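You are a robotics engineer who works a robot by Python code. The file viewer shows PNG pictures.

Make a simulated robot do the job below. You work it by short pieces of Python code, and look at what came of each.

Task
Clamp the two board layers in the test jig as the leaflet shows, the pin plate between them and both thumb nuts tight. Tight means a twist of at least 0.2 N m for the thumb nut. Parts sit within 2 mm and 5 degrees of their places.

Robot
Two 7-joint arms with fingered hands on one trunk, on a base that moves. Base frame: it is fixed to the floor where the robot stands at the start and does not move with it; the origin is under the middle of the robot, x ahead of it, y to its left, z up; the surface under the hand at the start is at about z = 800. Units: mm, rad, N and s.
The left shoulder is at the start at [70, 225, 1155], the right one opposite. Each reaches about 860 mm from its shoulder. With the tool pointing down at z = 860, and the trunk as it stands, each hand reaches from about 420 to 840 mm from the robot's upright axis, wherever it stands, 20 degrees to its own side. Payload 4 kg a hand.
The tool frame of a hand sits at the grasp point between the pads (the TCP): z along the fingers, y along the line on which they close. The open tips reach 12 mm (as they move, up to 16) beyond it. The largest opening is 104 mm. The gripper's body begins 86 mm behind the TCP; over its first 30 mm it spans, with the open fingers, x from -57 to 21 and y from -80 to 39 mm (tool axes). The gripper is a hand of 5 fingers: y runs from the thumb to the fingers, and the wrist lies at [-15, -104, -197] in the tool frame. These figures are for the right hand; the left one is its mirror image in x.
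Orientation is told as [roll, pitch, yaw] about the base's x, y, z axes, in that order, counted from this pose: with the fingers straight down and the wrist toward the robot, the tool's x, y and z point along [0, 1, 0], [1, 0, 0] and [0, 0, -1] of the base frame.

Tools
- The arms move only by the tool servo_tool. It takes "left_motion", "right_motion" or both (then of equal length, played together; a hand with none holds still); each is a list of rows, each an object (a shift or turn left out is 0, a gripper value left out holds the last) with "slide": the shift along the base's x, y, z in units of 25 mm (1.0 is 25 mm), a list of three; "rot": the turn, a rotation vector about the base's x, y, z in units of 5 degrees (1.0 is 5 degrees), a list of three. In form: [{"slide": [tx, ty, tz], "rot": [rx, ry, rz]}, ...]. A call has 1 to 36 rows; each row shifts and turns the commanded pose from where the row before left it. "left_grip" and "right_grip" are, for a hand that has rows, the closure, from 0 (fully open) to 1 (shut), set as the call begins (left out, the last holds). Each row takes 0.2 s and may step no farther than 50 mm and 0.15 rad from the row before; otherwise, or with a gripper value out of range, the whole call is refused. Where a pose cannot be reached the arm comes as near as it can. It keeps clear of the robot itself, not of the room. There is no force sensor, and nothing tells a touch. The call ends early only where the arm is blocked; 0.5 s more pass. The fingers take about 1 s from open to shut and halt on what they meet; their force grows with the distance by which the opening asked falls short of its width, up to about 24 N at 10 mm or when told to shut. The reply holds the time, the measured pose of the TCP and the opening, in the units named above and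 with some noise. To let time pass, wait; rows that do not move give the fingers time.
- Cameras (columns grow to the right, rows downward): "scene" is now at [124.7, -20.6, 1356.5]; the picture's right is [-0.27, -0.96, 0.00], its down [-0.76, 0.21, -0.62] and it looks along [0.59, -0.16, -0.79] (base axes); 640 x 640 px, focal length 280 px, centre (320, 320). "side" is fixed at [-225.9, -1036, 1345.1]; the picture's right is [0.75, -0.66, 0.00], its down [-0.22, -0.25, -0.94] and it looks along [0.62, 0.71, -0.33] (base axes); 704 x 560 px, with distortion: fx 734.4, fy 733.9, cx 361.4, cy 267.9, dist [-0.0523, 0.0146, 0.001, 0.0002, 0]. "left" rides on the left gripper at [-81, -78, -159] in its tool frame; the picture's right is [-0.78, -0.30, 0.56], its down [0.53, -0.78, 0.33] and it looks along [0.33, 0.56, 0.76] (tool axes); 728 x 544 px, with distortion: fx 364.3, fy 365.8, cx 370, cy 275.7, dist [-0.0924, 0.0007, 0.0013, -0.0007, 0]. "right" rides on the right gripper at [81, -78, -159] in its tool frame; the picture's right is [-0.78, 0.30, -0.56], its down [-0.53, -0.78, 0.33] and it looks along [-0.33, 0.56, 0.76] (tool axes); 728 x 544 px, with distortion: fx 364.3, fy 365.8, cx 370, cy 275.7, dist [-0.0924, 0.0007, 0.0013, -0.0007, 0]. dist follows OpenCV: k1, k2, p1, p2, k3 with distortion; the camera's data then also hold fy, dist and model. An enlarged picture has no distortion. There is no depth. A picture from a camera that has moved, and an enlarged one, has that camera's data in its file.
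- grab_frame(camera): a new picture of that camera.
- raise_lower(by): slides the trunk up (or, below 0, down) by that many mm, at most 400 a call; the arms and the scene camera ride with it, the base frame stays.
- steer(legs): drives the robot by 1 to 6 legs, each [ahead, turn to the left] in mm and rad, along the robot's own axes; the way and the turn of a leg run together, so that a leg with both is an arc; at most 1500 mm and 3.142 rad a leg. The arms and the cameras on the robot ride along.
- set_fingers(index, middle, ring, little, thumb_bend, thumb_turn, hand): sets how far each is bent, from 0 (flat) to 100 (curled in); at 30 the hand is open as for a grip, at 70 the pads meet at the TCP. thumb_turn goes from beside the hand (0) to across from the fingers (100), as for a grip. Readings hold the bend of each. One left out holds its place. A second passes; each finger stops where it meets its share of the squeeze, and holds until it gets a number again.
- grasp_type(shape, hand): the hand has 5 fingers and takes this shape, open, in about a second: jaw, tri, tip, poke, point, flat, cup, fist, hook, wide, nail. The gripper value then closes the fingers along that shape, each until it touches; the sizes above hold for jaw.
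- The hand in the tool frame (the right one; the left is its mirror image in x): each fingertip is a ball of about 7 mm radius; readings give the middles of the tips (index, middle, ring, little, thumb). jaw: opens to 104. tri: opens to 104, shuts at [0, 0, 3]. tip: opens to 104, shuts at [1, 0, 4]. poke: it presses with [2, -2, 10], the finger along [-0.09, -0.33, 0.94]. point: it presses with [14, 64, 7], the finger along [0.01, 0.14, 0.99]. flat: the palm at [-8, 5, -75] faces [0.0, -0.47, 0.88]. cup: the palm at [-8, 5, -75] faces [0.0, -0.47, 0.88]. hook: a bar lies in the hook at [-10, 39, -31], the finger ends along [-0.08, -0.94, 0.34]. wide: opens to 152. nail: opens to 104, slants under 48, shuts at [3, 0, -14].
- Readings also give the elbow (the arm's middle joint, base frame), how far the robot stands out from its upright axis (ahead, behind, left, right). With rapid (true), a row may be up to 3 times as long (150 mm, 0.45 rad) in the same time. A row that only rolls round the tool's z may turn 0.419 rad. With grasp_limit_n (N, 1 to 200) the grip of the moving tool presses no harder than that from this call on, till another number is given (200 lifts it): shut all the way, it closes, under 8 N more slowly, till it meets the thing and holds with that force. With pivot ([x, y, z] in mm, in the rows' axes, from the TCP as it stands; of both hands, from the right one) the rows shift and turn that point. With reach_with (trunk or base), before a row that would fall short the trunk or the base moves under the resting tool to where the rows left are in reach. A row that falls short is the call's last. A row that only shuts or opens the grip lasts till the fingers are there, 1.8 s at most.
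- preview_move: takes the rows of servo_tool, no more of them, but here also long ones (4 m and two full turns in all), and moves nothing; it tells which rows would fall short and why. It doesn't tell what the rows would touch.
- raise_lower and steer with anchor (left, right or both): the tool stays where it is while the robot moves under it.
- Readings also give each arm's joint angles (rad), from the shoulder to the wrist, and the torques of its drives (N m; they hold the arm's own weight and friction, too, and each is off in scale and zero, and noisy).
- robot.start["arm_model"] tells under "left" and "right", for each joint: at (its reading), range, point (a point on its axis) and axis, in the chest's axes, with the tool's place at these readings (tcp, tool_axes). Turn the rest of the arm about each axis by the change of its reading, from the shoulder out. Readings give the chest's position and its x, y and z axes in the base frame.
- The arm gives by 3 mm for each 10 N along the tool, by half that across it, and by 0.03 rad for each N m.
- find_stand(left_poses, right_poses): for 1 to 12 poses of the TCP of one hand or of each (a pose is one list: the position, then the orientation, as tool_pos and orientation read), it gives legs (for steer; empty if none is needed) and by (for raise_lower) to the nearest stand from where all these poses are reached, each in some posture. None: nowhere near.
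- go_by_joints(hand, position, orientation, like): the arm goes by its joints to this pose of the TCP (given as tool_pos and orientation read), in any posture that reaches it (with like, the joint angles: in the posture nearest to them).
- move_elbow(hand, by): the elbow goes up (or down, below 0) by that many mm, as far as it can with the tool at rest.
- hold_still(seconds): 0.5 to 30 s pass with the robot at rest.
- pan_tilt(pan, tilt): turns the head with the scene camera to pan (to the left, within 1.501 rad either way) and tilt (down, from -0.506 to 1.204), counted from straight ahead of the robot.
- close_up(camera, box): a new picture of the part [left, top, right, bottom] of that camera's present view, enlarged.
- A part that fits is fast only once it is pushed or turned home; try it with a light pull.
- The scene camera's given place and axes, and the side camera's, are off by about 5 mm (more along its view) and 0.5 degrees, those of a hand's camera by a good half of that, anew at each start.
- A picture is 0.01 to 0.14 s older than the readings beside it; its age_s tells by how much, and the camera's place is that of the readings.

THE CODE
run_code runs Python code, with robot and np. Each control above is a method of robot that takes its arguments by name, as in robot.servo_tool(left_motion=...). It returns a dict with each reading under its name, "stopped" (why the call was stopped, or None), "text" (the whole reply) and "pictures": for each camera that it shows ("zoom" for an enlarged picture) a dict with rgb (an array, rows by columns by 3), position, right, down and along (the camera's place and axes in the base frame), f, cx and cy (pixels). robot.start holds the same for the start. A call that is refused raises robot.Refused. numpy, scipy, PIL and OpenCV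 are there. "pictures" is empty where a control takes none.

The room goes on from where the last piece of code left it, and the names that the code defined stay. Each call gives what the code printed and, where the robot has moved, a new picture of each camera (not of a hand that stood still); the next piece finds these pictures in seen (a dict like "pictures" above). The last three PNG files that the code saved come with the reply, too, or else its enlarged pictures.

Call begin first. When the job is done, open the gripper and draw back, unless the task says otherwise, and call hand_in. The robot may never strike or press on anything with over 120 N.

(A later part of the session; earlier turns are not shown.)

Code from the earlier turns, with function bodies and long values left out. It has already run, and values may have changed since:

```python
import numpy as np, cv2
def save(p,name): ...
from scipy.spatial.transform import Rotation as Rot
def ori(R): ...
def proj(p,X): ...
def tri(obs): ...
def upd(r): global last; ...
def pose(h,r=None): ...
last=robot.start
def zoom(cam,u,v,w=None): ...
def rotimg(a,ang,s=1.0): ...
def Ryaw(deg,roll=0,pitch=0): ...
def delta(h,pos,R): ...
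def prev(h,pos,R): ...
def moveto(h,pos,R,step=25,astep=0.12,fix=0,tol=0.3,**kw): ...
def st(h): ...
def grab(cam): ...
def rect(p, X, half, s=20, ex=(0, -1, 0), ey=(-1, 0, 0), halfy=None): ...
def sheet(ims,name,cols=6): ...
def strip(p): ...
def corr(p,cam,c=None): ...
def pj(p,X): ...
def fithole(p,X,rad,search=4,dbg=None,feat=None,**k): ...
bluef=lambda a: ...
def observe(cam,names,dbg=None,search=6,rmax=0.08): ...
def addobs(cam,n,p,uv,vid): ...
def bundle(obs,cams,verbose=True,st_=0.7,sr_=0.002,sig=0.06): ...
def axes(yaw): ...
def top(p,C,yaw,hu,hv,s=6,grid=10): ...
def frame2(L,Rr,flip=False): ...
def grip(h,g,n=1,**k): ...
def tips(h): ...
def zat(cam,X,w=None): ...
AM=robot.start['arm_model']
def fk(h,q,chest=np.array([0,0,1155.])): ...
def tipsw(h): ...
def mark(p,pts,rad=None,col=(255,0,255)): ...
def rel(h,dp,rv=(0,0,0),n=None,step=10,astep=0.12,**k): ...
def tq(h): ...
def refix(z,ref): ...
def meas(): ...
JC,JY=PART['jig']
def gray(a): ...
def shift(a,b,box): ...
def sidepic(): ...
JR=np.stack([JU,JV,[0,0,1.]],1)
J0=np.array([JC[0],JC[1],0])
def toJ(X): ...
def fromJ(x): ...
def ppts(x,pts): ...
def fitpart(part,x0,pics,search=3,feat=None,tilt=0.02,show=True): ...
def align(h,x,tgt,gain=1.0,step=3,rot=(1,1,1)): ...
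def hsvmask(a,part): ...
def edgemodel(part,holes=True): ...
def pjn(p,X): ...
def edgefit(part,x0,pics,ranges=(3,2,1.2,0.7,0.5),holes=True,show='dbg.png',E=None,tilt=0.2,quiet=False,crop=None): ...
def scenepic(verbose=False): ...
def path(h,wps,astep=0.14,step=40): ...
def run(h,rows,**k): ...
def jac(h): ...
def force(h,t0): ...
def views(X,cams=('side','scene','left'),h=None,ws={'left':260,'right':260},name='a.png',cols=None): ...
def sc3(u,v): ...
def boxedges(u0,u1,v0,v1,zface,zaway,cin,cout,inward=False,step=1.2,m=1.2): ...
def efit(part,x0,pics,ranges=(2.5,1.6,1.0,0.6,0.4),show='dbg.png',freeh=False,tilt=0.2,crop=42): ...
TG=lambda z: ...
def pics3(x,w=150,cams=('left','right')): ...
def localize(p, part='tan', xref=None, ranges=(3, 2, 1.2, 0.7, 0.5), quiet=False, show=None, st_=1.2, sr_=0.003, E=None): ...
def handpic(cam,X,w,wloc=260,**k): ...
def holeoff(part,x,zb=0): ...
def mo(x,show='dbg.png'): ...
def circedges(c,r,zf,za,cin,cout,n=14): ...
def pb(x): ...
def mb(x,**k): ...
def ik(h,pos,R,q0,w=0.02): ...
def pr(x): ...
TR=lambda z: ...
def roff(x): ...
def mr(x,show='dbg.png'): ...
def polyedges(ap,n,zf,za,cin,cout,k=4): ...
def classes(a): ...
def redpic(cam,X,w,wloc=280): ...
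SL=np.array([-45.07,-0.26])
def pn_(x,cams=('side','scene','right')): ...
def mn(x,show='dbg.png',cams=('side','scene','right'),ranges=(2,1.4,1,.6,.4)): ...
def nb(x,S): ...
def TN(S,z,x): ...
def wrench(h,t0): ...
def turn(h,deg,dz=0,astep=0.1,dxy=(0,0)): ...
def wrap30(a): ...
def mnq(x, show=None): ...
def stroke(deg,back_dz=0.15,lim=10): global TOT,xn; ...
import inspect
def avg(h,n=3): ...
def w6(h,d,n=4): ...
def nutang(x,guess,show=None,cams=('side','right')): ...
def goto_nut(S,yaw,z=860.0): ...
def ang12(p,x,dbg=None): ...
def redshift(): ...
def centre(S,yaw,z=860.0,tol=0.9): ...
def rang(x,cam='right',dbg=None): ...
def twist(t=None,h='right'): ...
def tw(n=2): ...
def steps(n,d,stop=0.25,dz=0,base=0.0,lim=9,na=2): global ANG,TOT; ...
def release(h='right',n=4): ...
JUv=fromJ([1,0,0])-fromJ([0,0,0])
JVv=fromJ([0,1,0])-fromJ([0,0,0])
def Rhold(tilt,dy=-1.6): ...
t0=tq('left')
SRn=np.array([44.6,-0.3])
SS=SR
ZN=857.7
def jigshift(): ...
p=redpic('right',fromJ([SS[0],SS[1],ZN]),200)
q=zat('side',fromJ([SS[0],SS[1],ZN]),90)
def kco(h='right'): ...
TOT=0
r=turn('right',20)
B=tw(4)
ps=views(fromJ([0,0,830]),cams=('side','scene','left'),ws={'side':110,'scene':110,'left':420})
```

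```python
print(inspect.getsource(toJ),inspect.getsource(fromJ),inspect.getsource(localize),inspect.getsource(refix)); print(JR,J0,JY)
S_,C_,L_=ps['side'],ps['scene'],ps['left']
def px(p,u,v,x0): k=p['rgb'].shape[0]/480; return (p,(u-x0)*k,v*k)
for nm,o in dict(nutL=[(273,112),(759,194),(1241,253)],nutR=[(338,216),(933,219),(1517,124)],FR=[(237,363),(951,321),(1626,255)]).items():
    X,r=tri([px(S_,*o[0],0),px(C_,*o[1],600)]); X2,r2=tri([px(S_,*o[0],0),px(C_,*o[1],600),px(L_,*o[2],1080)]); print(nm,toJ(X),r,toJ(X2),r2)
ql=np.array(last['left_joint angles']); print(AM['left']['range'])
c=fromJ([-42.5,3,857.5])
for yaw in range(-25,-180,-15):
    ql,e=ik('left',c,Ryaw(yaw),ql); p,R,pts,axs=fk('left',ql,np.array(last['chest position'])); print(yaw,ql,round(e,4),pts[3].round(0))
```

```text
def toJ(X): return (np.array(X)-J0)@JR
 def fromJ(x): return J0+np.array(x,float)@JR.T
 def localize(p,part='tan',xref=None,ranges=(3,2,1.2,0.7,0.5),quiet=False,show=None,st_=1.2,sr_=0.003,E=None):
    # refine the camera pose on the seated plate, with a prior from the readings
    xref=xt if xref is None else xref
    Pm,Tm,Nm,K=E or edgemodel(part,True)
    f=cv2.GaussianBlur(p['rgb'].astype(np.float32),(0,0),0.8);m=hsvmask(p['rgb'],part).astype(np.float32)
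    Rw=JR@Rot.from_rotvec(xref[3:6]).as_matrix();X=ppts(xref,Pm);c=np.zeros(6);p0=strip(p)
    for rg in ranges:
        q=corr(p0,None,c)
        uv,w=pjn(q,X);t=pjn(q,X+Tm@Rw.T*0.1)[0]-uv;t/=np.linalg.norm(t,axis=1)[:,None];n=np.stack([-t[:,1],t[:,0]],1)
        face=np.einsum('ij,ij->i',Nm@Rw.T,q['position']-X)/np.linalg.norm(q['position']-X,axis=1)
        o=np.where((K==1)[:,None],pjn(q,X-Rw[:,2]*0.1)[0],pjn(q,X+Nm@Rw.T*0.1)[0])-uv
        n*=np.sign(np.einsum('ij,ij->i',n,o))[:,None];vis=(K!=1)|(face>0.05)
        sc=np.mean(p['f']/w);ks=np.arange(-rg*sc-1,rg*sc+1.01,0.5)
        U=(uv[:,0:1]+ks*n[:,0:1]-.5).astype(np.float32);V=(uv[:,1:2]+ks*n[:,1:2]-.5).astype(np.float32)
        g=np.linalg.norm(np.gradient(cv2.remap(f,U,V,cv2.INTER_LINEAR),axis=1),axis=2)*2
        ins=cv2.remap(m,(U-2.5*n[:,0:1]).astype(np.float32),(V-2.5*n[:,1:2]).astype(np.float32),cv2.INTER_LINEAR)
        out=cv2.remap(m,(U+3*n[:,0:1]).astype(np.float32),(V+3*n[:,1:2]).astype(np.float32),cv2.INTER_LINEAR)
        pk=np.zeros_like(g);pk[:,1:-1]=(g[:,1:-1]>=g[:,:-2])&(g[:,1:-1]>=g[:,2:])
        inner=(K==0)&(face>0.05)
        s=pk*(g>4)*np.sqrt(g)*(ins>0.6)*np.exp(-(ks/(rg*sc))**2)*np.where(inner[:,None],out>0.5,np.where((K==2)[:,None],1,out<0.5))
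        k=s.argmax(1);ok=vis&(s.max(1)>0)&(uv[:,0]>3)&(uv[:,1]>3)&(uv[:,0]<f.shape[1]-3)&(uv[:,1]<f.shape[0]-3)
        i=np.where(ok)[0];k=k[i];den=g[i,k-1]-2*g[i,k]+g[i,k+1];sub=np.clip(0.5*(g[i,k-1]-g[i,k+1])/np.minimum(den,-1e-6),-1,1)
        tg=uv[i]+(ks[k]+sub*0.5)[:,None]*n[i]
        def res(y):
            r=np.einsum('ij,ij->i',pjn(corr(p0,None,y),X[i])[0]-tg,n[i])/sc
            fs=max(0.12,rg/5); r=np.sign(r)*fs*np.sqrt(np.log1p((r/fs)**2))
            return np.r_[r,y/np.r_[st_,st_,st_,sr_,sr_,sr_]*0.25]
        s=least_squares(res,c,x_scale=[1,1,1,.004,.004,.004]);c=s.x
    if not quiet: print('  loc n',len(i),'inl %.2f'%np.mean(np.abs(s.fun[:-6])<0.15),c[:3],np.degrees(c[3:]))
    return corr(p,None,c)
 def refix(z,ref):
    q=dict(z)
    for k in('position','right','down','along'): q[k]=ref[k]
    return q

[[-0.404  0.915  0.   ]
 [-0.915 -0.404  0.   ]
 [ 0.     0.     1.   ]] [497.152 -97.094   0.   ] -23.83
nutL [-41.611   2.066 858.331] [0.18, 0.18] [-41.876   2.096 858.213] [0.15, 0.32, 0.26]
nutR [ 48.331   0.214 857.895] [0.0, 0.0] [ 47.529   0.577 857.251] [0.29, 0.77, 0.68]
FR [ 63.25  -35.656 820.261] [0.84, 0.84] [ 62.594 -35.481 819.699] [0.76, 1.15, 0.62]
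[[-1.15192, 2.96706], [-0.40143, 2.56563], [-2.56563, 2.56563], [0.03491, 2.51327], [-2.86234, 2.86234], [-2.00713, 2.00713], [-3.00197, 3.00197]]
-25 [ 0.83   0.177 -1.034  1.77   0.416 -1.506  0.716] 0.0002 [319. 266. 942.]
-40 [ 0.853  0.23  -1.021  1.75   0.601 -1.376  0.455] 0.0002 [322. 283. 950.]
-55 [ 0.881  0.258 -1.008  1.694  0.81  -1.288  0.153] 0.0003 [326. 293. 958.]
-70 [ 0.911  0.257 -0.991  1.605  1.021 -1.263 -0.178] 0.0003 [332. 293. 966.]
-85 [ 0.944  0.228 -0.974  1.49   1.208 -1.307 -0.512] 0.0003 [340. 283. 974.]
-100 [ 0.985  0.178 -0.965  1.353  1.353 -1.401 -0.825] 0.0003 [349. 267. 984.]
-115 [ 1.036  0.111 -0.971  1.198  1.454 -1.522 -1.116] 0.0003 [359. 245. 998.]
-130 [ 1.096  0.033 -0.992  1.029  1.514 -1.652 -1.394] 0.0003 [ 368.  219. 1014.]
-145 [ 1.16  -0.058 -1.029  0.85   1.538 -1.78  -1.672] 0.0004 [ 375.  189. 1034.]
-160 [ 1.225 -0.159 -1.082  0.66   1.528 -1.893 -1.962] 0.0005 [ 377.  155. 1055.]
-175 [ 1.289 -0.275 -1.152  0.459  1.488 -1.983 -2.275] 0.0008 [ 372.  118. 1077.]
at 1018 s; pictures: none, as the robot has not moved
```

```python
J0old,JRold=J0.copy(),JR.copy()
def setJ(du,dv,dyaw):
    global J0,JR,JY,JUv,JVv
    J0=fromJ([du,dv,0]); JR=Rot.from_rotvec([0,0,np.radians(dyaw)]).as_matrix()@JR; JY+=dyaw; JUv=JR[:,0].copy(); JVv=JR[:,1].copy()
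setJ(3.15,1.42,-1.2); print(J0,JY)
def Rhold(tilt): return Rot.from_rotvec(JVv*np.radians(tilt)).as_matrix()@Ryaw(JY)
rel('left',[0,0,50]-JUv*8,step=10); rel('left',[0,0,35]-JUv*8,step=15)
cL=fromJ([SL[0],SL[1],857.5])
r=moveto('left',cL+[0,0,45],Ryaw(-100),step=15); print(r['stopped']); grip('left',0.66); st('left'); tips('left')
RHr=Rhold(15); PHr=fromJ([48,0,816])
print(prev('right',PHr+[0,0,85]+JUv*15,RHr)[:400])
```

```text
[ 497.179 -100.549    0.   ] -25.029999999999998
None
left [517.  -59.6 901.9] [  0.286  -0.172 -99.867] w 35.6 q [ 1.049  0.18  -0.939  1.4    1.384 -1.459 -0.756] t 1024.8
   w 35.6 tips [[-9.1, 23.9, 4.2], [9.7, 25.4, 4.1], [26.1, -6.6, -55.3], [36.1, -7.8, -61.9], [1.0, -26.6, 2.8]] bend [56.0, 56.0, 95.0, 96.0, 55.0, 100.0]
every row is in reach
right fingertips at the last pose, as now bent (base frame): [[496.0, -161.0, 899.0], [490.0, -177.0, 895.0], [448.0, -191.0, 948.0], [441.0, -202.0, 951.0], [447.0, -147.0, 898.0]]
at 1025 s; pictures: scene, left, side
```

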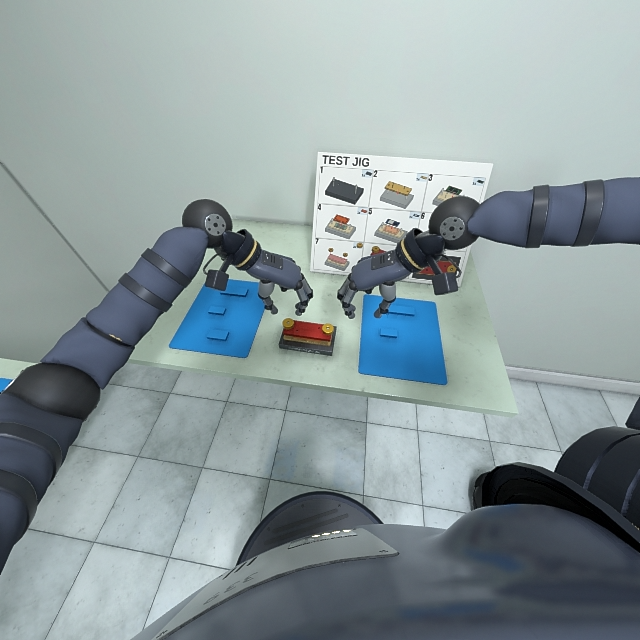

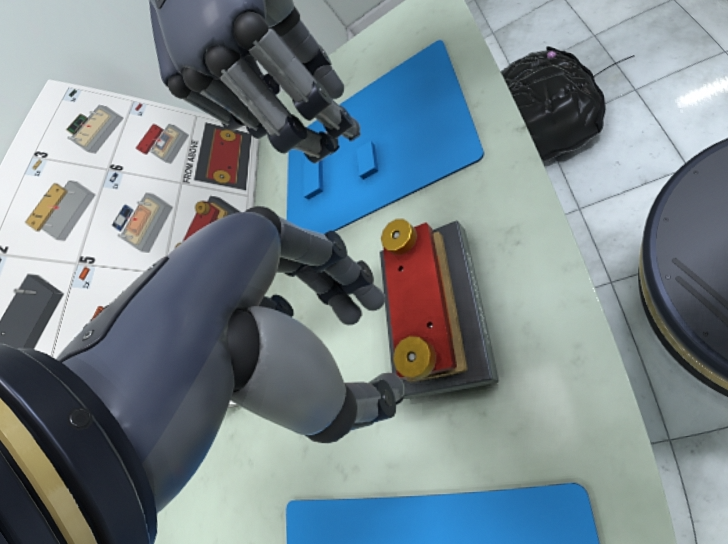

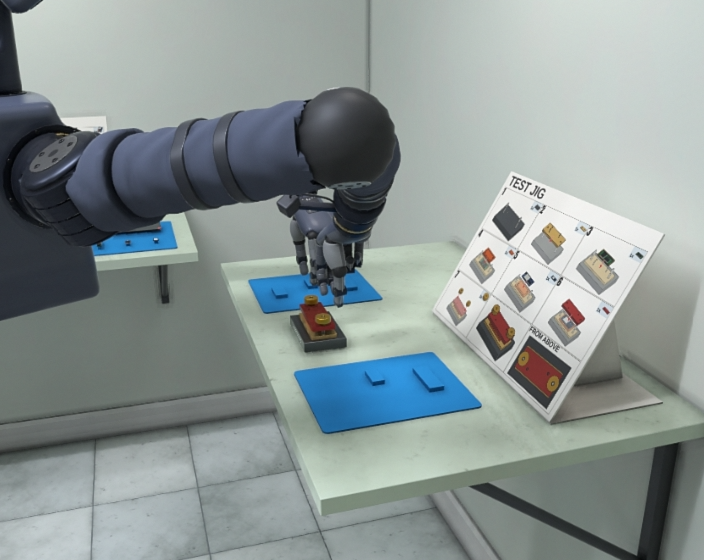

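```python
r=moveto('left',cL+[0,0,1],Ryaw(-100),step=8); print(r['stopped']); st('left')
r=moveto('right',fromJ([110,0,915]),RHr,step=15); print(r['stopped']); grip('right',0.12); st('right'); tips('right')
r=moveto('right',PHr+[0,0,70]+JUv*14,RHr,step=15); print(r['stopped']); st('right')
r=moveto('right',PHr+[0,0,30]+JUv*4,RHr,step=10); print(r['stopped']); st('right')
t0r=tq('right')
r=moveto('right',PHr+[0,0,5],RHr,step=6); print(r['stopped']); st('right'); print(force('right',t0r))
print([toJ(t).round(1) for t in tipsw('right')])
ps=views(fromJ([20,0,830]),cams=('side','scene','right'),h='right',ws={'side':130,'scene':140,'right':420})
```

```text
None
left [515.8 -58.7 858. ] [ -0.286   0.286 -99.809] w 35.6 q [ 0.988  0.176 -0.967  1.363  1.349 -1.408 -0.806] t 1026.4
None
right [ 450.9 -201.3  915.1] [ 15.011  -0.057 -25.325] w 91.8 q [ 1.778  1.061 -2.011  2.426  0.728 -1.319  2.07 ] t 1030.5
   w 91.8 tips [[8.7, 52.0, 3.7], [-9.2, 53.1, 4.2], [-24.4, -7.2, -54.9], [-37.4, -8.3, -61.9], [-1.2, -53.3, 3.2]] bend [35.0, 35.0, 95.0, 96.0, 35.0, 98.0]
None
right [ 472.1 -155.9  885.5] [ 15.011  -0.172 -24.809] w 91.8 q [ 1.67   0.862 -1.986  2.314  0.672 -1.346  2.176] t 1031.8
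None
right [ 473.1 -148.9  847.3] [ 14.782   0.458 -25.267] w 91.8 q [ 1.58   0.801 -2.042  2.248  0.562 -1.318  2.253] t 1033.2
None
right [ 476.8 -143.2  820.1] [ 14.954   0.057 -24.809] w 91.8 q [ 1.51   0.766 -2.053  2.196  0.489 -1.302  2.276] t 1034.6
[ 0.559  0.337 -0.85 ]
[array([ 37.7,  51.5, 818.7]), array([ 54.9,  52.7, 813.6]), array([ 85. ,  -7.4, 866.9]), array([ 99.4,  -8.5, 870.3]), array([ 47.6, -53.3, 816.8])]
at 1035 s; pictures: scene, right, left, side, a.png
```

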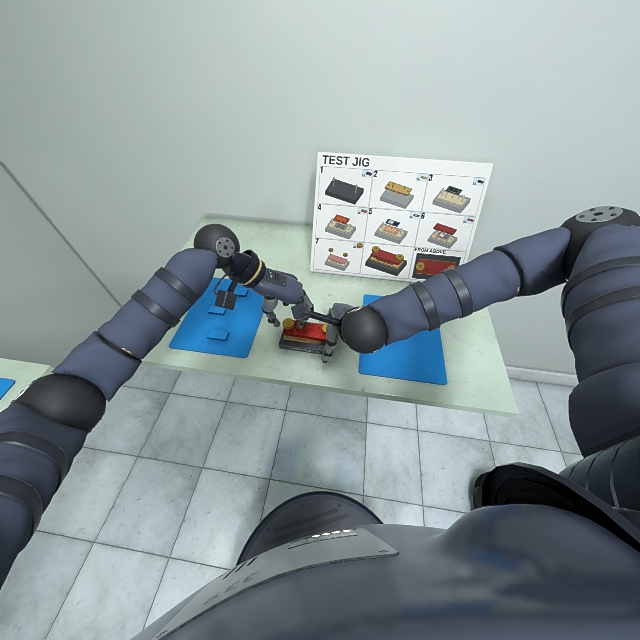

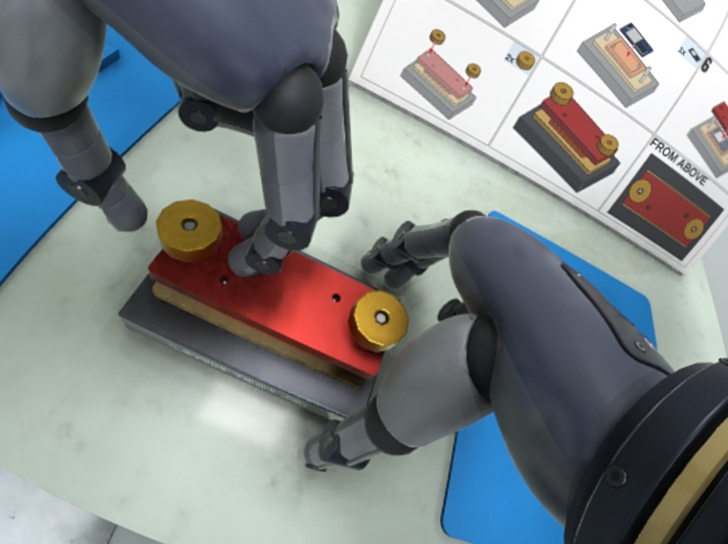

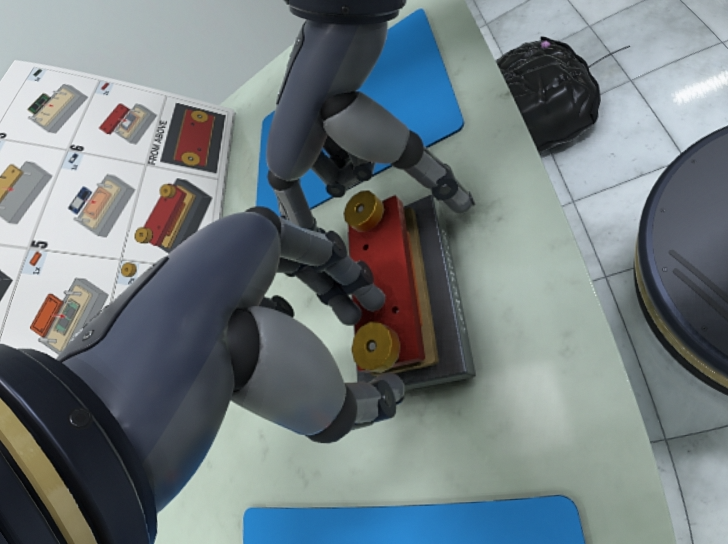

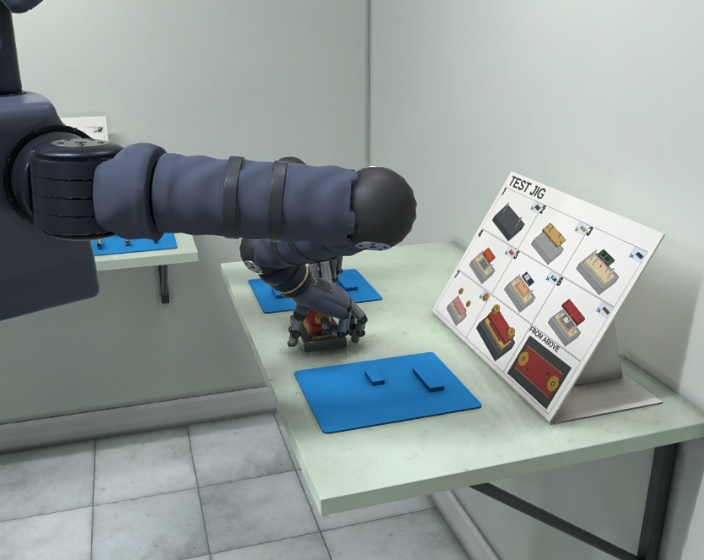

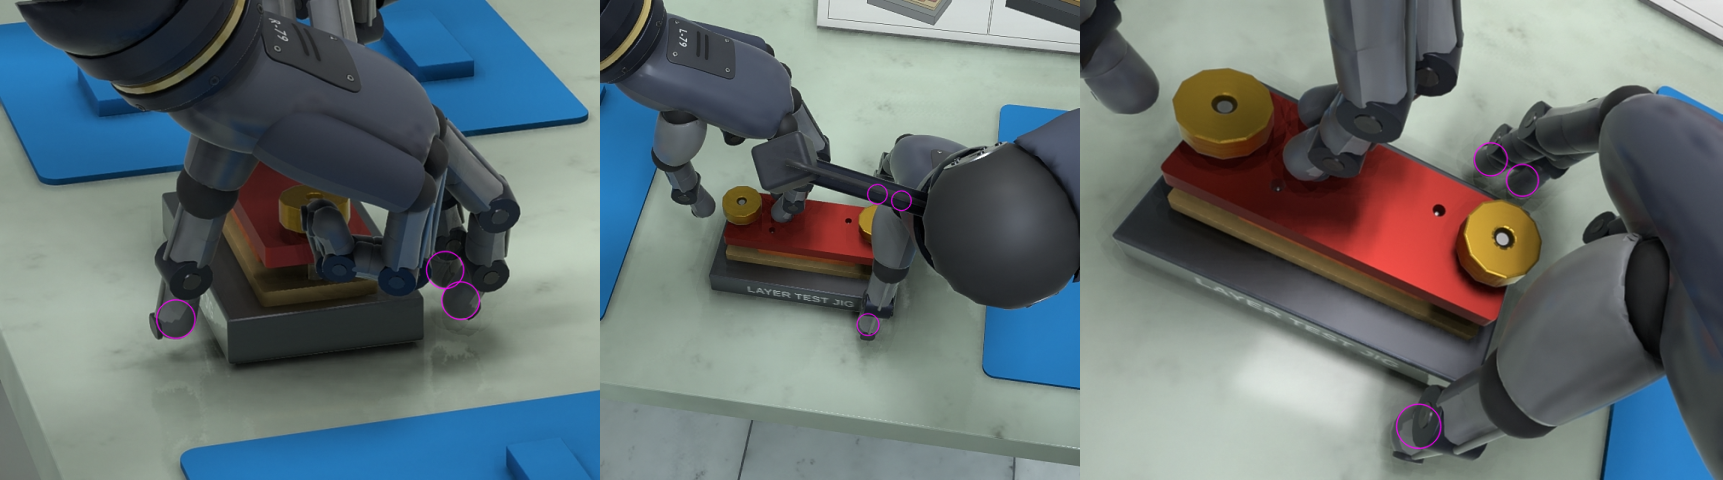

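```python
rel('right',[0,0,-3.2]+JVv*0.4,step=3); st('right'); print(force('right',t0r)); print([toJ(t).round(1) for t in tipsw('right')])
grip('right',0.45,grasp_limit_n=6); upd(robot.hold_still(seconds=0.5))
grip('right',1.0,grasp_limit_n=25); upd(robot.hold_still(seconds=0.5)); st('right'); print(force('right',t0r)); print([toJ(t).round(1) for t in tipsw('right')])
def twh(h,n=2):
    T,O,P=avg(h,n); return twist(T.mean(0),h)
def centreh(h,S,yaw,z,tol=1.0):
    c=fromJ([S[0],S[1],z])
    for i in range(4):
        r=moveto(h,c,Ryaw(yaw),step=6,astep=0.14)
        if r['stopped']: print(r['stopped']); break
        d=np.array(last[h+'_tool_pos'])-c
        if np.linalg.norm(d[:2])<tol*1.2 and abs(d[2])<0.7: break
    st(h)
for yaw in (-140,-120,-100,-82):
    r=moveto('left',cL+[0,0,1],Ryaw(yaw),step=6,astep=0.14); print(yaw,r['stopped'],kco('left'),twh('left',4),last['left_tool_pos'])
x0=np.array([SL[0],SL[1],857.7]); print(rang(x0,'right'),rang(x0,'left'))
ps=views(fromJ([-45,0,850]),cams=('scene','right','left'),h='left',ws={'scene':160,'right':260,'left':260})
```

```text
right [ 477.5 -144.2  816.8] [ 14.954   0.057 -24.809] w 91.8 q [ 1.503  0.768 -2.054  2.189  0.48  -1.295  2.276] t 1035.3
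[-0.268 -0.355  0.816]
[array([ 38.3,  52.6, 815.4]), array([ 55.5,  53.8, 810.3]), array([ 85.6,  -6.4, 863.6]), array([100. ,  -7.4, 867. ]), array([ 48.2, -52.3, 813.5])]
right [ 477.3 -144.2  816.7] [ 14.954   0.057 -24.866] w 66.1 q [ 1.501  0.768 -2.054  2.189  0.48  -1.295  2.276] t 1038.3
[-2.005  0.033  0.23 ]
[array([ 38.8,  42.3, 814.8]), array([ 54.2,  41.9, 810.4]), array([ 88.7,  -3.1, 873.3]), array([102.1,  -5.3, 876.6]), array([ 47.6, -41.8, 813.9])]
-140 None [ 0.076 -0.18  -1.107] -0.039773999673696804 [516.9, -59.8, 858.6]
-120 None [ 0.136 -0.139 -1.118] -0.02303432753557132 [515.5, -58.9, 858.7]
-100 None [ 0.181 -0.077 -1.148] -0.0313154082774079 [516.8, -58.8, 858.8]
-82 None [ 0.202 -0.005 -1.176] -0.02617665304461408 [515.1, -61.0, 857.7]
(np.float64(10.708499313275878), array([ 0.038,  0.835, 12.607]), np.float64(0.7103526831260206)) (np.float64(12.58788082836195), array([ 0.252,  0.887, 12.564]), np.float64(0.7084892427796305))
at 1051 s; pictures: scene, right, left, side, a.png
```

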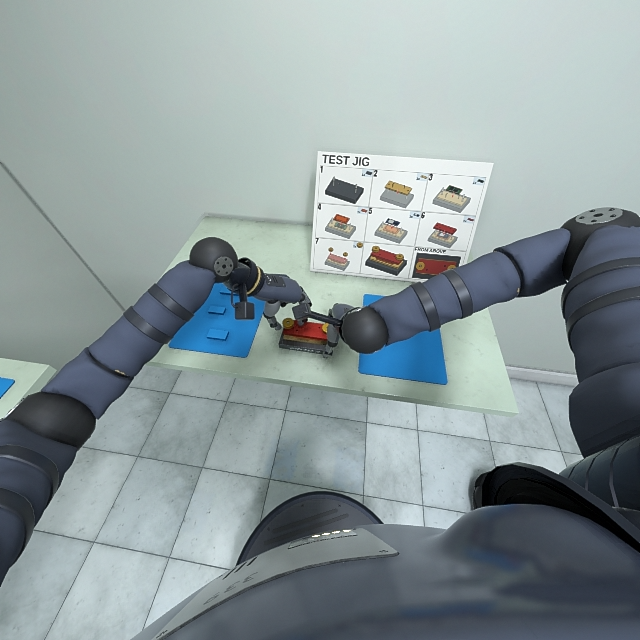

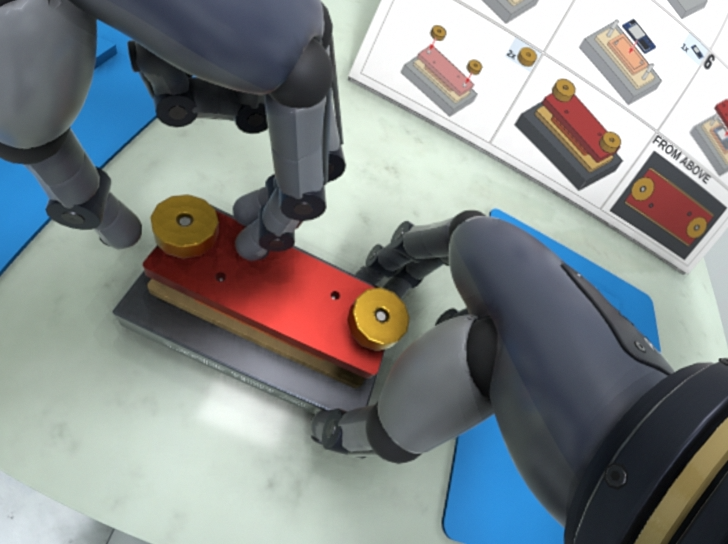

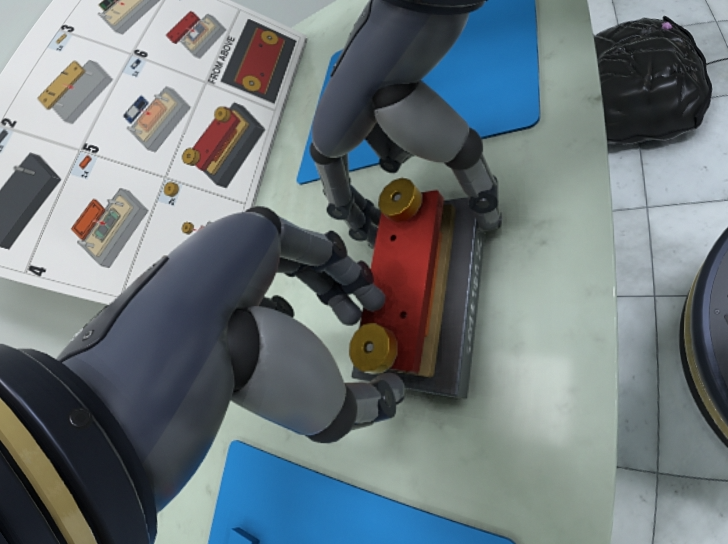

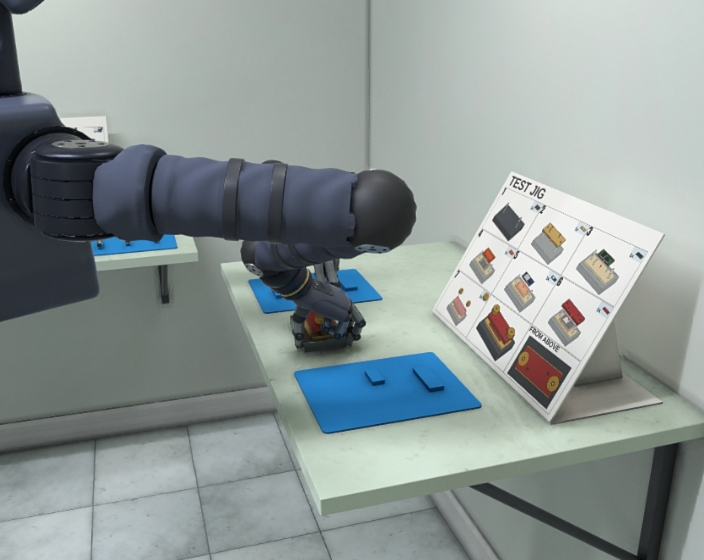

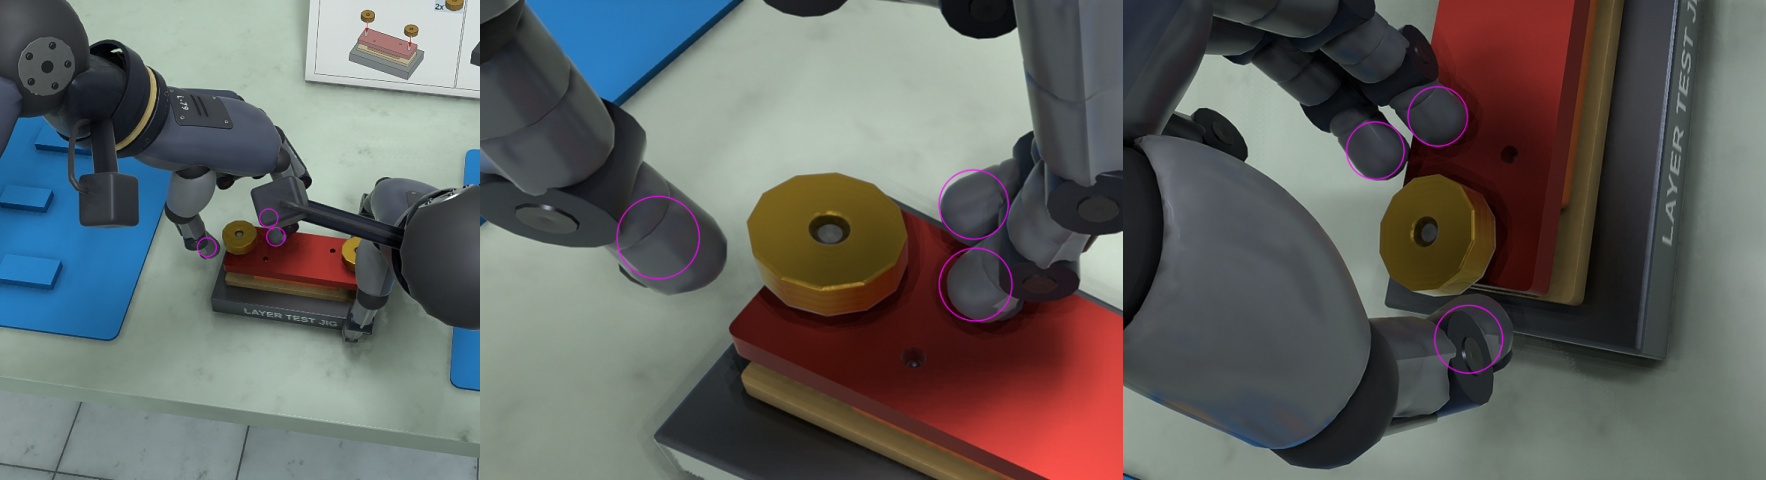

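```python
def wind(h,S,n,d,base,lim=0.45,na=2,cam=None,zt=857.7):
    global TOT,ANG
    cam=cam or h
    x0=np.array([S[0],S[1],zt]); ANG,o,sc=rang(x0,cam); print(f'  start {ANG:.1f} off {o} sc {sc:.2f} twist {twh(h,na)-base:.3f} w {last[h+"_width"]}')
    for i in range(n):
        a0=ANG
        r=turn(h,-d); t1=twist(None,h)-base; t=twh(h,na)-base
        ANG,o,sc=rang(x0,cam)
        da=-((ANG-a0+d/2+15)%30-15-d/2); TOT+=da
        tp=np.array(last[h+'_fingertips'])[[0,1,4]]
        print(f'  yaw {np.degrees(last[h+"_orientation"][2]):6.1f} z {last[h+"_tool_pos"][2]} nut {ANG:5.1f} turned {da:5.1f} sc {sc:.2f} twist {t1:.3f} {t:.3f} tq56 {tq(h)[4:6]} w {last[h+"_width"]} thumb {tp[2]} tipz {tipsw(h)[[0,1,4],2].round(1)}')
        if r['stopped'] or t>lim or last[h+'_width']<12 or abs(tp[2][0])>5 or tipsw(h)[[0,1,4],2].max()>856.8: break
def rls(h,n=4):
    t1=twh(h,n); grip(h,0.66); t0=twh(h,n); print(f'  twist held {t1:.3f} open {t0:.3f} diff {t1-t0:.3f}')
SLn=np.array([SL[0],SL[1]+0.5]); TOT=0
centreh('left',SLn,-82,857.3)
grip('left',1.0,grasp_limit_n=200); upd(robot.hold_still(seconds=0.5)); tips('left')
wind('left',SL,8,8,-0.03)
q=zat('right',fromJ([SL[0],SL[1],852]),200); p=zat('left',fromJ([SL[0],SL[1],852]),200); save(np.hstack([q['rgb'][:540],p['rgb'][:540]]),'b.png')
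rls('left'); st('left'); st('right'); print(TOT,rang(x0,'right'),rang(x0,'left'))
```

```text
left [516.7 -59.4 856.9] [  0.     -0.229 -82.277] w 35.6 q [ 0.935  0.239 -0.974  1.52   1.18  -1.295 -0.45 ] t 1051.7
   w 13.9 tips [[-9.0, 13.2, 4.1], [8.0, 14.0, 3.6], [23.5, -5.9, -63.7], [36.0, -6.5, -69.5], [-1.2, -18.2, 3.3]] bend [65.0, 65.0, 100.0, 100.0, 61.0, 100.0]
  start 11.4 off [ 0.182  0.846 12.572] sc 0.53 twist 0.007 w 13.7
  yaw  -90.2 z 857.8 nut  10.6 turned   0.8 sc 0.49 twist 0.096 0.069 tq56 [0.04 0.39] w 13.6 thumb [ -2.9 -18.4   3.2] tipz [853.8 854.2 854.5]
  yaw  -97.9 z 858.1 nut   9.6 turned   1.0 sc 0.53 twist 0.185 0.221 tq56 [ 1.21 -0.43] w 13.3 thumb [  6.4 -15.7   1.3] tipz [854.4 854.7 856.7]
  twist held 0.030 open -0.039 diff 0.069
left [516.4 -58.5 858.6] [ -0.057  -0.229 -98.148] w 38.5 q [ 0.986  0.19  -0.972  1.377  1.349 -1.382 -0.78 ] t 1064.3
right [ 477.8 -143.9  816.7] [ 14.84   -0.115 -24.694] w 64.7 q [ 1.504  0.768 -2.054  2.19   0.482 -1.295  2.272] t 1064.3
1.8229218696670628 (np.float64(11.508068931148276), array([ 0.029,  0.828, 12.619]), np.float64(0.7199696272092818)) (np.float64(11.400873665604854), array([ 0.333,  0.834, 12.59 ]), np.float64(0.706703405956636))
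at 1064 s; pictures: scene, left, side, b.png
```

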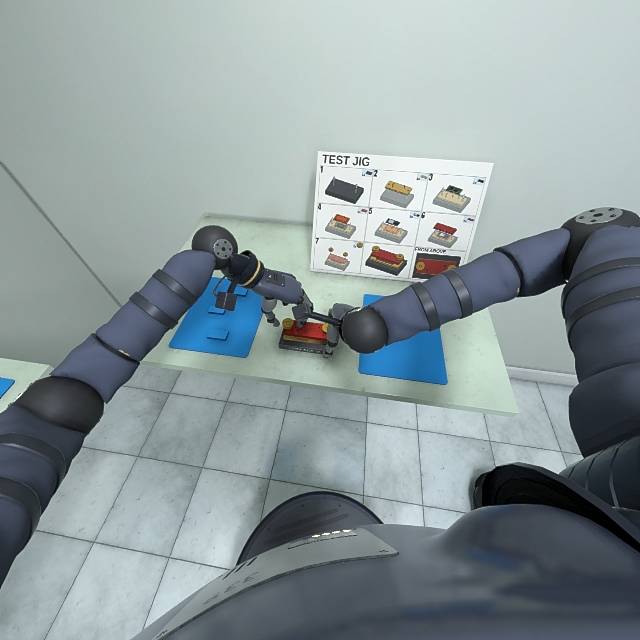

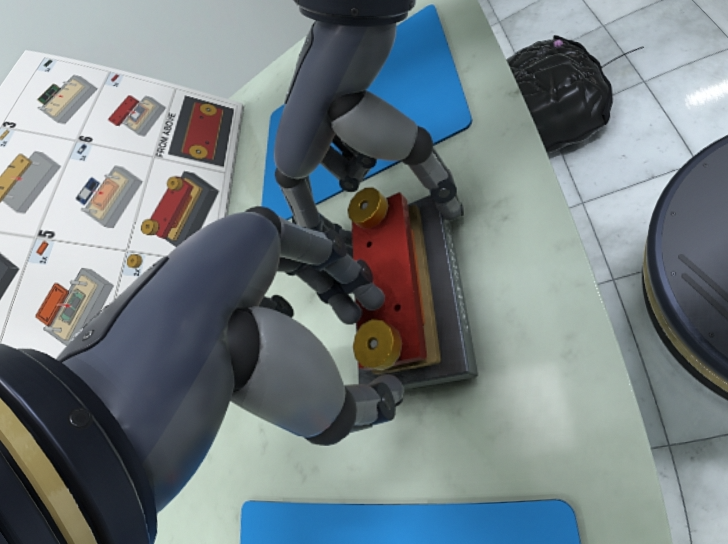

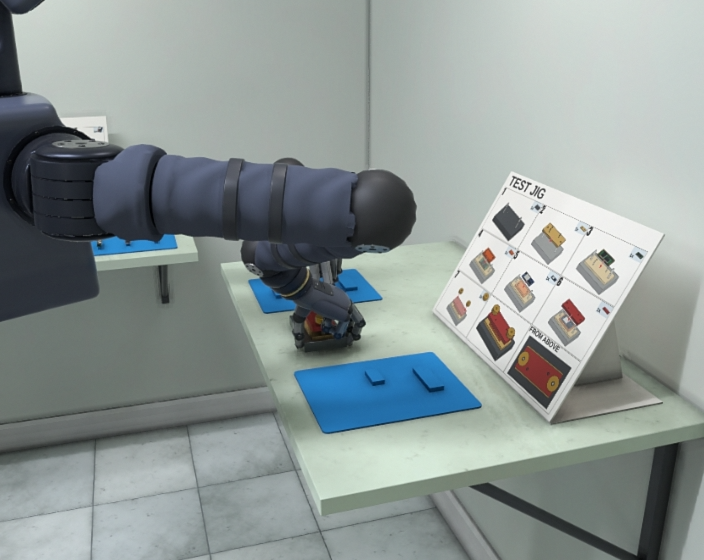

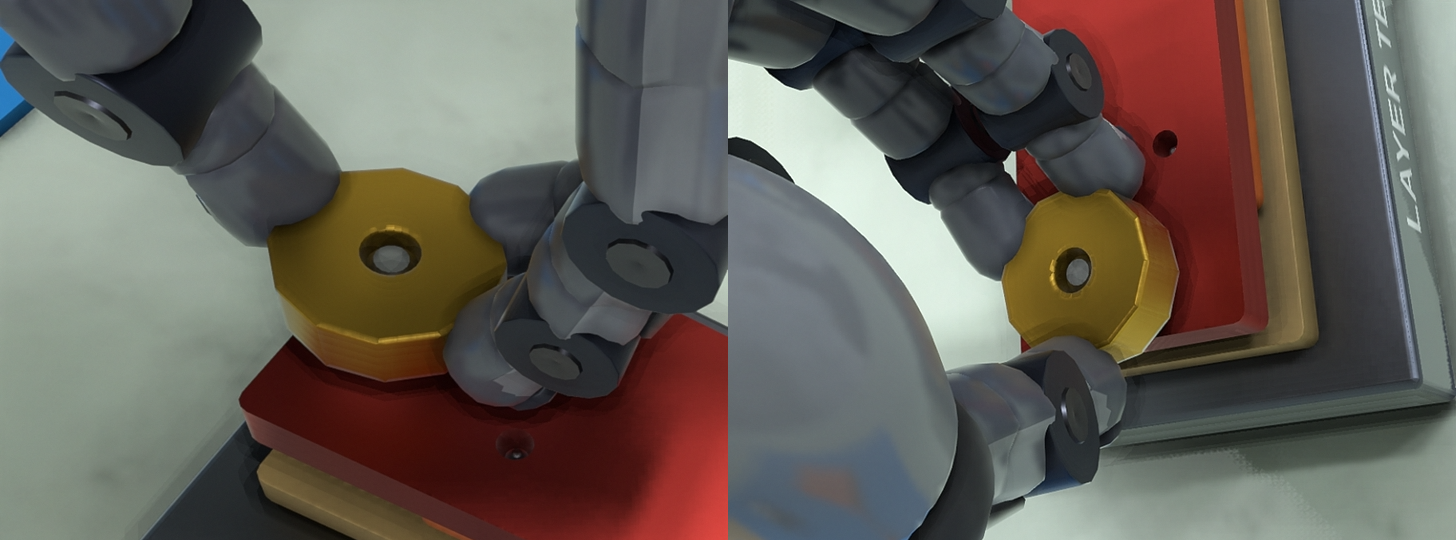

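```python
def wind(h,S,n,d,base,lim=0.45,na=2,cam=None,zt=857.7,dz=0,tmax=9,shift_x=0):
    global TOT,ANG
    cam=cam or h
    x0=np.array([S[0],S[1],zt]); ANG,o,sc=rang(x0,cam); T0=avg(h,na)[0].mean(0)
    print(f'  start {ANG:.1f} off {o} sc {sc:.2f} twist {twist(T0,h)-base:.3f} w {last[h+"_width"]}')
    for i in range(n):
        a0=ANG; p,R=pose(h)
        r=turn(h,-d,dz,dxy=R[:2,0]*shift_x); t1=twist(None,h)-base; T=avg(h,na)[0].mean(0); t=twist(T,h)-base
        ANG,o,sc=rang(x0,cam)
        da=-((ANG-a0+d/2+15)%30-15-d/2); TOT+=da
        tp=np.array(last[h+'_fingertips'])[[0,1,4]]
        print(f'  yaw {np.degrees(last[h+"_orientation"][2]):6.1f} z {last[h+"_tool_pos"][2]} nut {ANG:5.1f} turned {da:5.1f} sc {sc:.2f} twist {t1:.3f} {t:.3f} tq56 {T[4:6].round(2)} w {last[h+"_width"]} tips {tp.round(1).tolist()} tipz {tipsw(h)[[0,1,4],2].round(1)}')
        if r['stopped'] or t>lim or last[h+'_width']<11 or abs(tp[2][0])>tmax or tipsw(h)[[0,1,4],2].max()>857.3: break
centreh('left',SLn,-82,856.3); print(tq('left'))
grip('left',1.0,grasp_limit_n=200); upd(robot.hold_still(seconds=0.5)); tips('left')
wind('left',SL,10,5,-0.03)
q=zat('right',fromJ([SL[0],SL[1],852]),200); p=zat('left',fromJ([SL[0],SL[1],852]),200); save(np.hstack([q['rgb'][:540],p['rgb'][:540]]),'b.png')
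rls('left'); print(tq('left')); st('left'); st('right'); print(TOT,rang(x0,'right'),rang(x0,'left'))
```

```text
left [516.7 -60.1 855.6] [ -0.115   0.229 -82.048] w 38.5 q [ 0.937  0.232 -0.979  1.517  1.171 -1.299 -0.44 ] t 1065.3
[17.04 -2.22  6.2   3.46  0.25  0.57  0.02]
   w 17.2 tips [[-9.0, 10.0, 3.0], [10.0, 12.0, 2.5], [25.0, -6.8, -61.3], [35.9, -7.8, -66.9], [-0.3, -19.9, 1.5]] bend [68.0, 67.0, 99.0, 100.0, 58.0, 100.0]
  start 10.3 off [ 0.263  0.89  12.597] sc 0.57 twist -0.043 w 15.4
  yaw  -86.9 z 854.6 nut  12.6 turned  -2.3 sc 0.51 twist -0.002 0.066 tq56 [0.13 0.67] w 14.5 tips [[-10.6, 11.4, 3.1], [7.5, 12.9, 2.6], [-1.5, -20.2, 2.5]] tipz [851.4 851.9 852.2]
  yaw  -92.0 z 854.1 nut  14.1 turned  -1.5 sc 0.44 twist 0.109 0.107 tq56 [ 1.32 -0.29] w 14.0 tips [[-9.7, 11.6, 3.1], [10.9, 3.1, 0.6], [2.2, -14.2, 0.9]] tipz [851.  853.5 853.2]
  yaw  -97.1 z 856.6 nut   3.3 turned  10.8 sc 0.33 twist -0.000 0.056 tq56 [ 0.52 -2.58] w 0.1 tips [[-9.2, 1.0, 4.3], [8.8, -4.1, 0.6], [1.0, -4.8, 1.1]] tipz [852.2 856.1 855.5]
  twist held 0.007 open -0.036 diff 0.044
[17.1  -3.01  5.99  3.56  0.42  0.52  0.08]
left [517.8 -61.3 854.5] [  0.057   0.286 -97.346] w 36.3 q [ 0.984  0.188 -0.977  1.379  1.333 -1.374 -0.763] t 1079.5
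right [ 476.3 -142.8  816.4] [ 15.069   0.    -24.236] w 56.5 q [ 1.504  0.77  -2.054  2.192  0.48  -1.288  2.271] t 1079.5
8.788295809734993 (np.float64(12.546856222710298), array([-0.599, -0.862, 12.342]), np.float64(0.2407885494546991)) (np.float64(-3.4051636296453665), array([-1.354, -3.01 , 12.338]), np.float64(0.22854658597004468))
at 1080 s; pictures: scene, right, side, b.png
```

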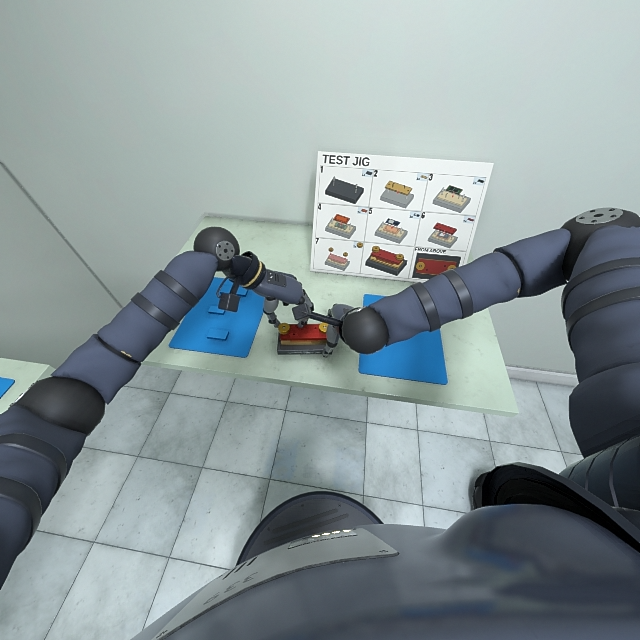

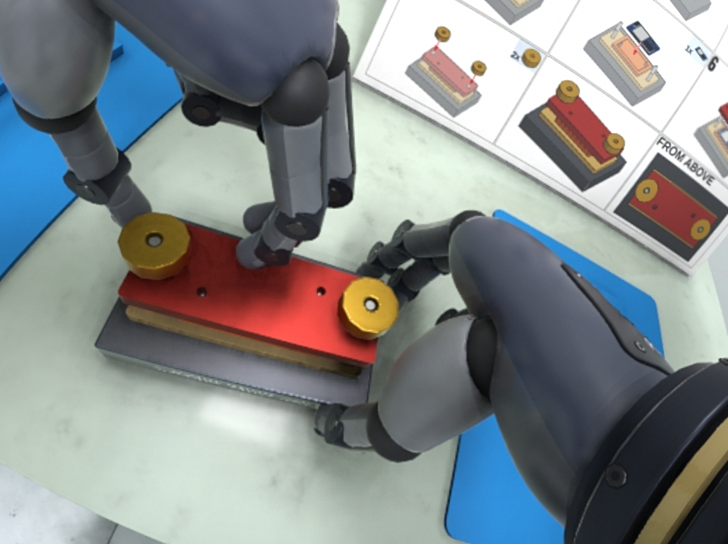

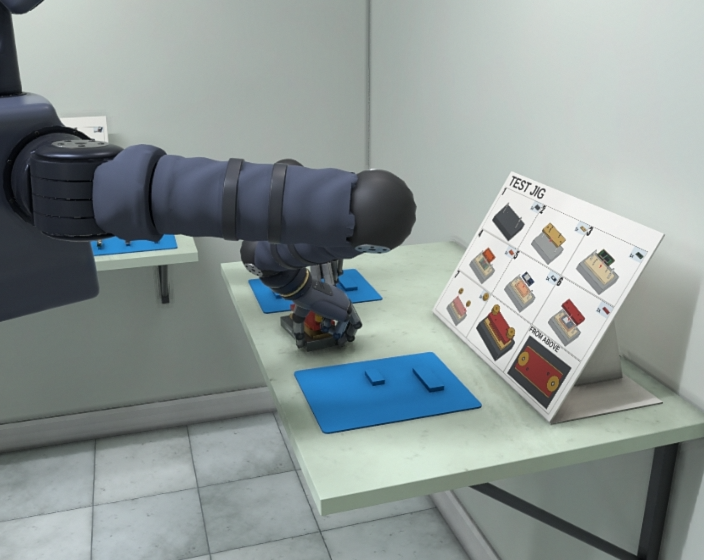

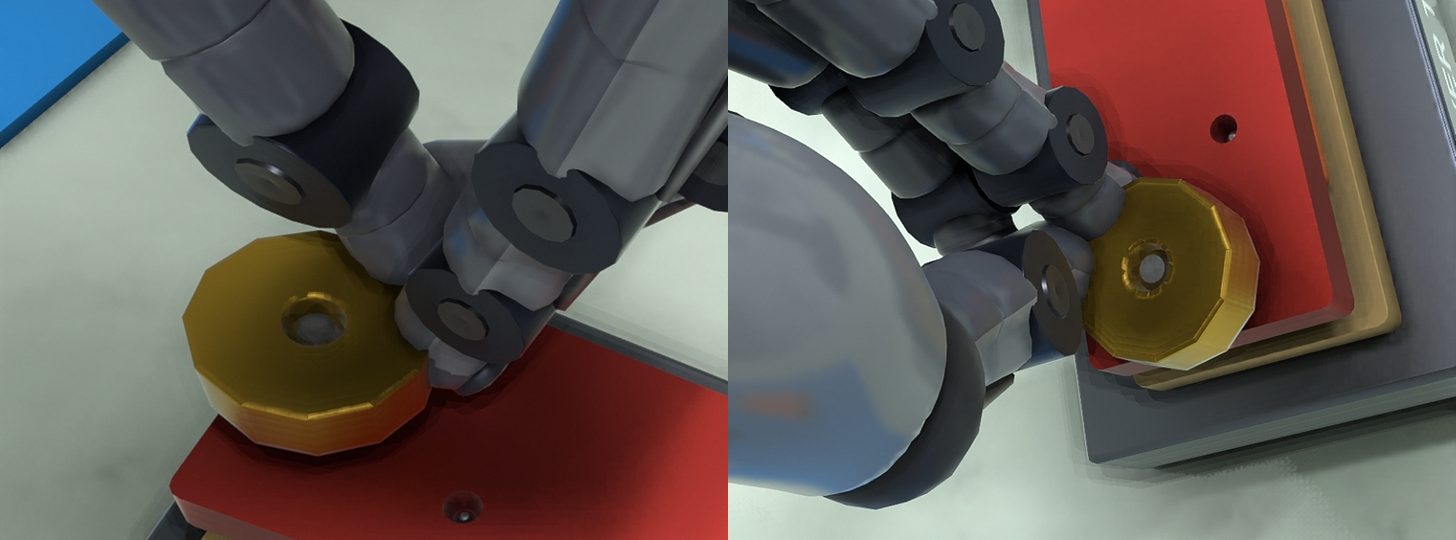

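```python
print([toJ(t).round(1) for t in tipsw('right')]); print([toJ(t).round(1) for t in tipsw('left')])
grip('left',0.6)
rel('left',[0,0,45],step=8)
grip('right',0.05); upd(robot.hold_still(seconds=0.5)); print([toJ(t).round(1) for t in tipsw('right')])
moveto('left',fromJ([-120,0,930]),Ryaw(-100),step=15); st('left')
ps=views(fromJ([0,0,830]),cams=('side','scene','right'),h='right',ws={'side':130,'scene':130,'right':420})
```

```text
[array([ 36.7,  41.3, 815.6]), array([ 55.4,  28.7, 811.5]), array([ 88. ,  -4.4, 874.2]), array([100.9,  -6.1, 874.3]), array([ 45.5, -39.8, 813.5])]
[array([-17.5,   1.2, 850.4]), array([-23.5,  17.2, 850.4]), array([-57.8,  23.9, 910.5]), array([-63.1,  34.3, 916. ]), array([-69.7,  -6. , 851.3])]
[array([ 37.1,  56.7, 815.6]), array([ 55. ,  56.6, 810.7]), array([ 85.3,  -6.3, 864.6]), array([ 98.3,  -6.6, 868.3]), array([ 47.1, -56.5, 815.2])]
left [547.2  10.1 930.6] [ -0.172  -0.057 -99.523] w 40.6 q [ 1.11   0.293 -0.881  1.36   1.492 -1.541 -0.85 ] t 1085.4
at 1085 s; pictures: scene, right, left, side, a.png
```

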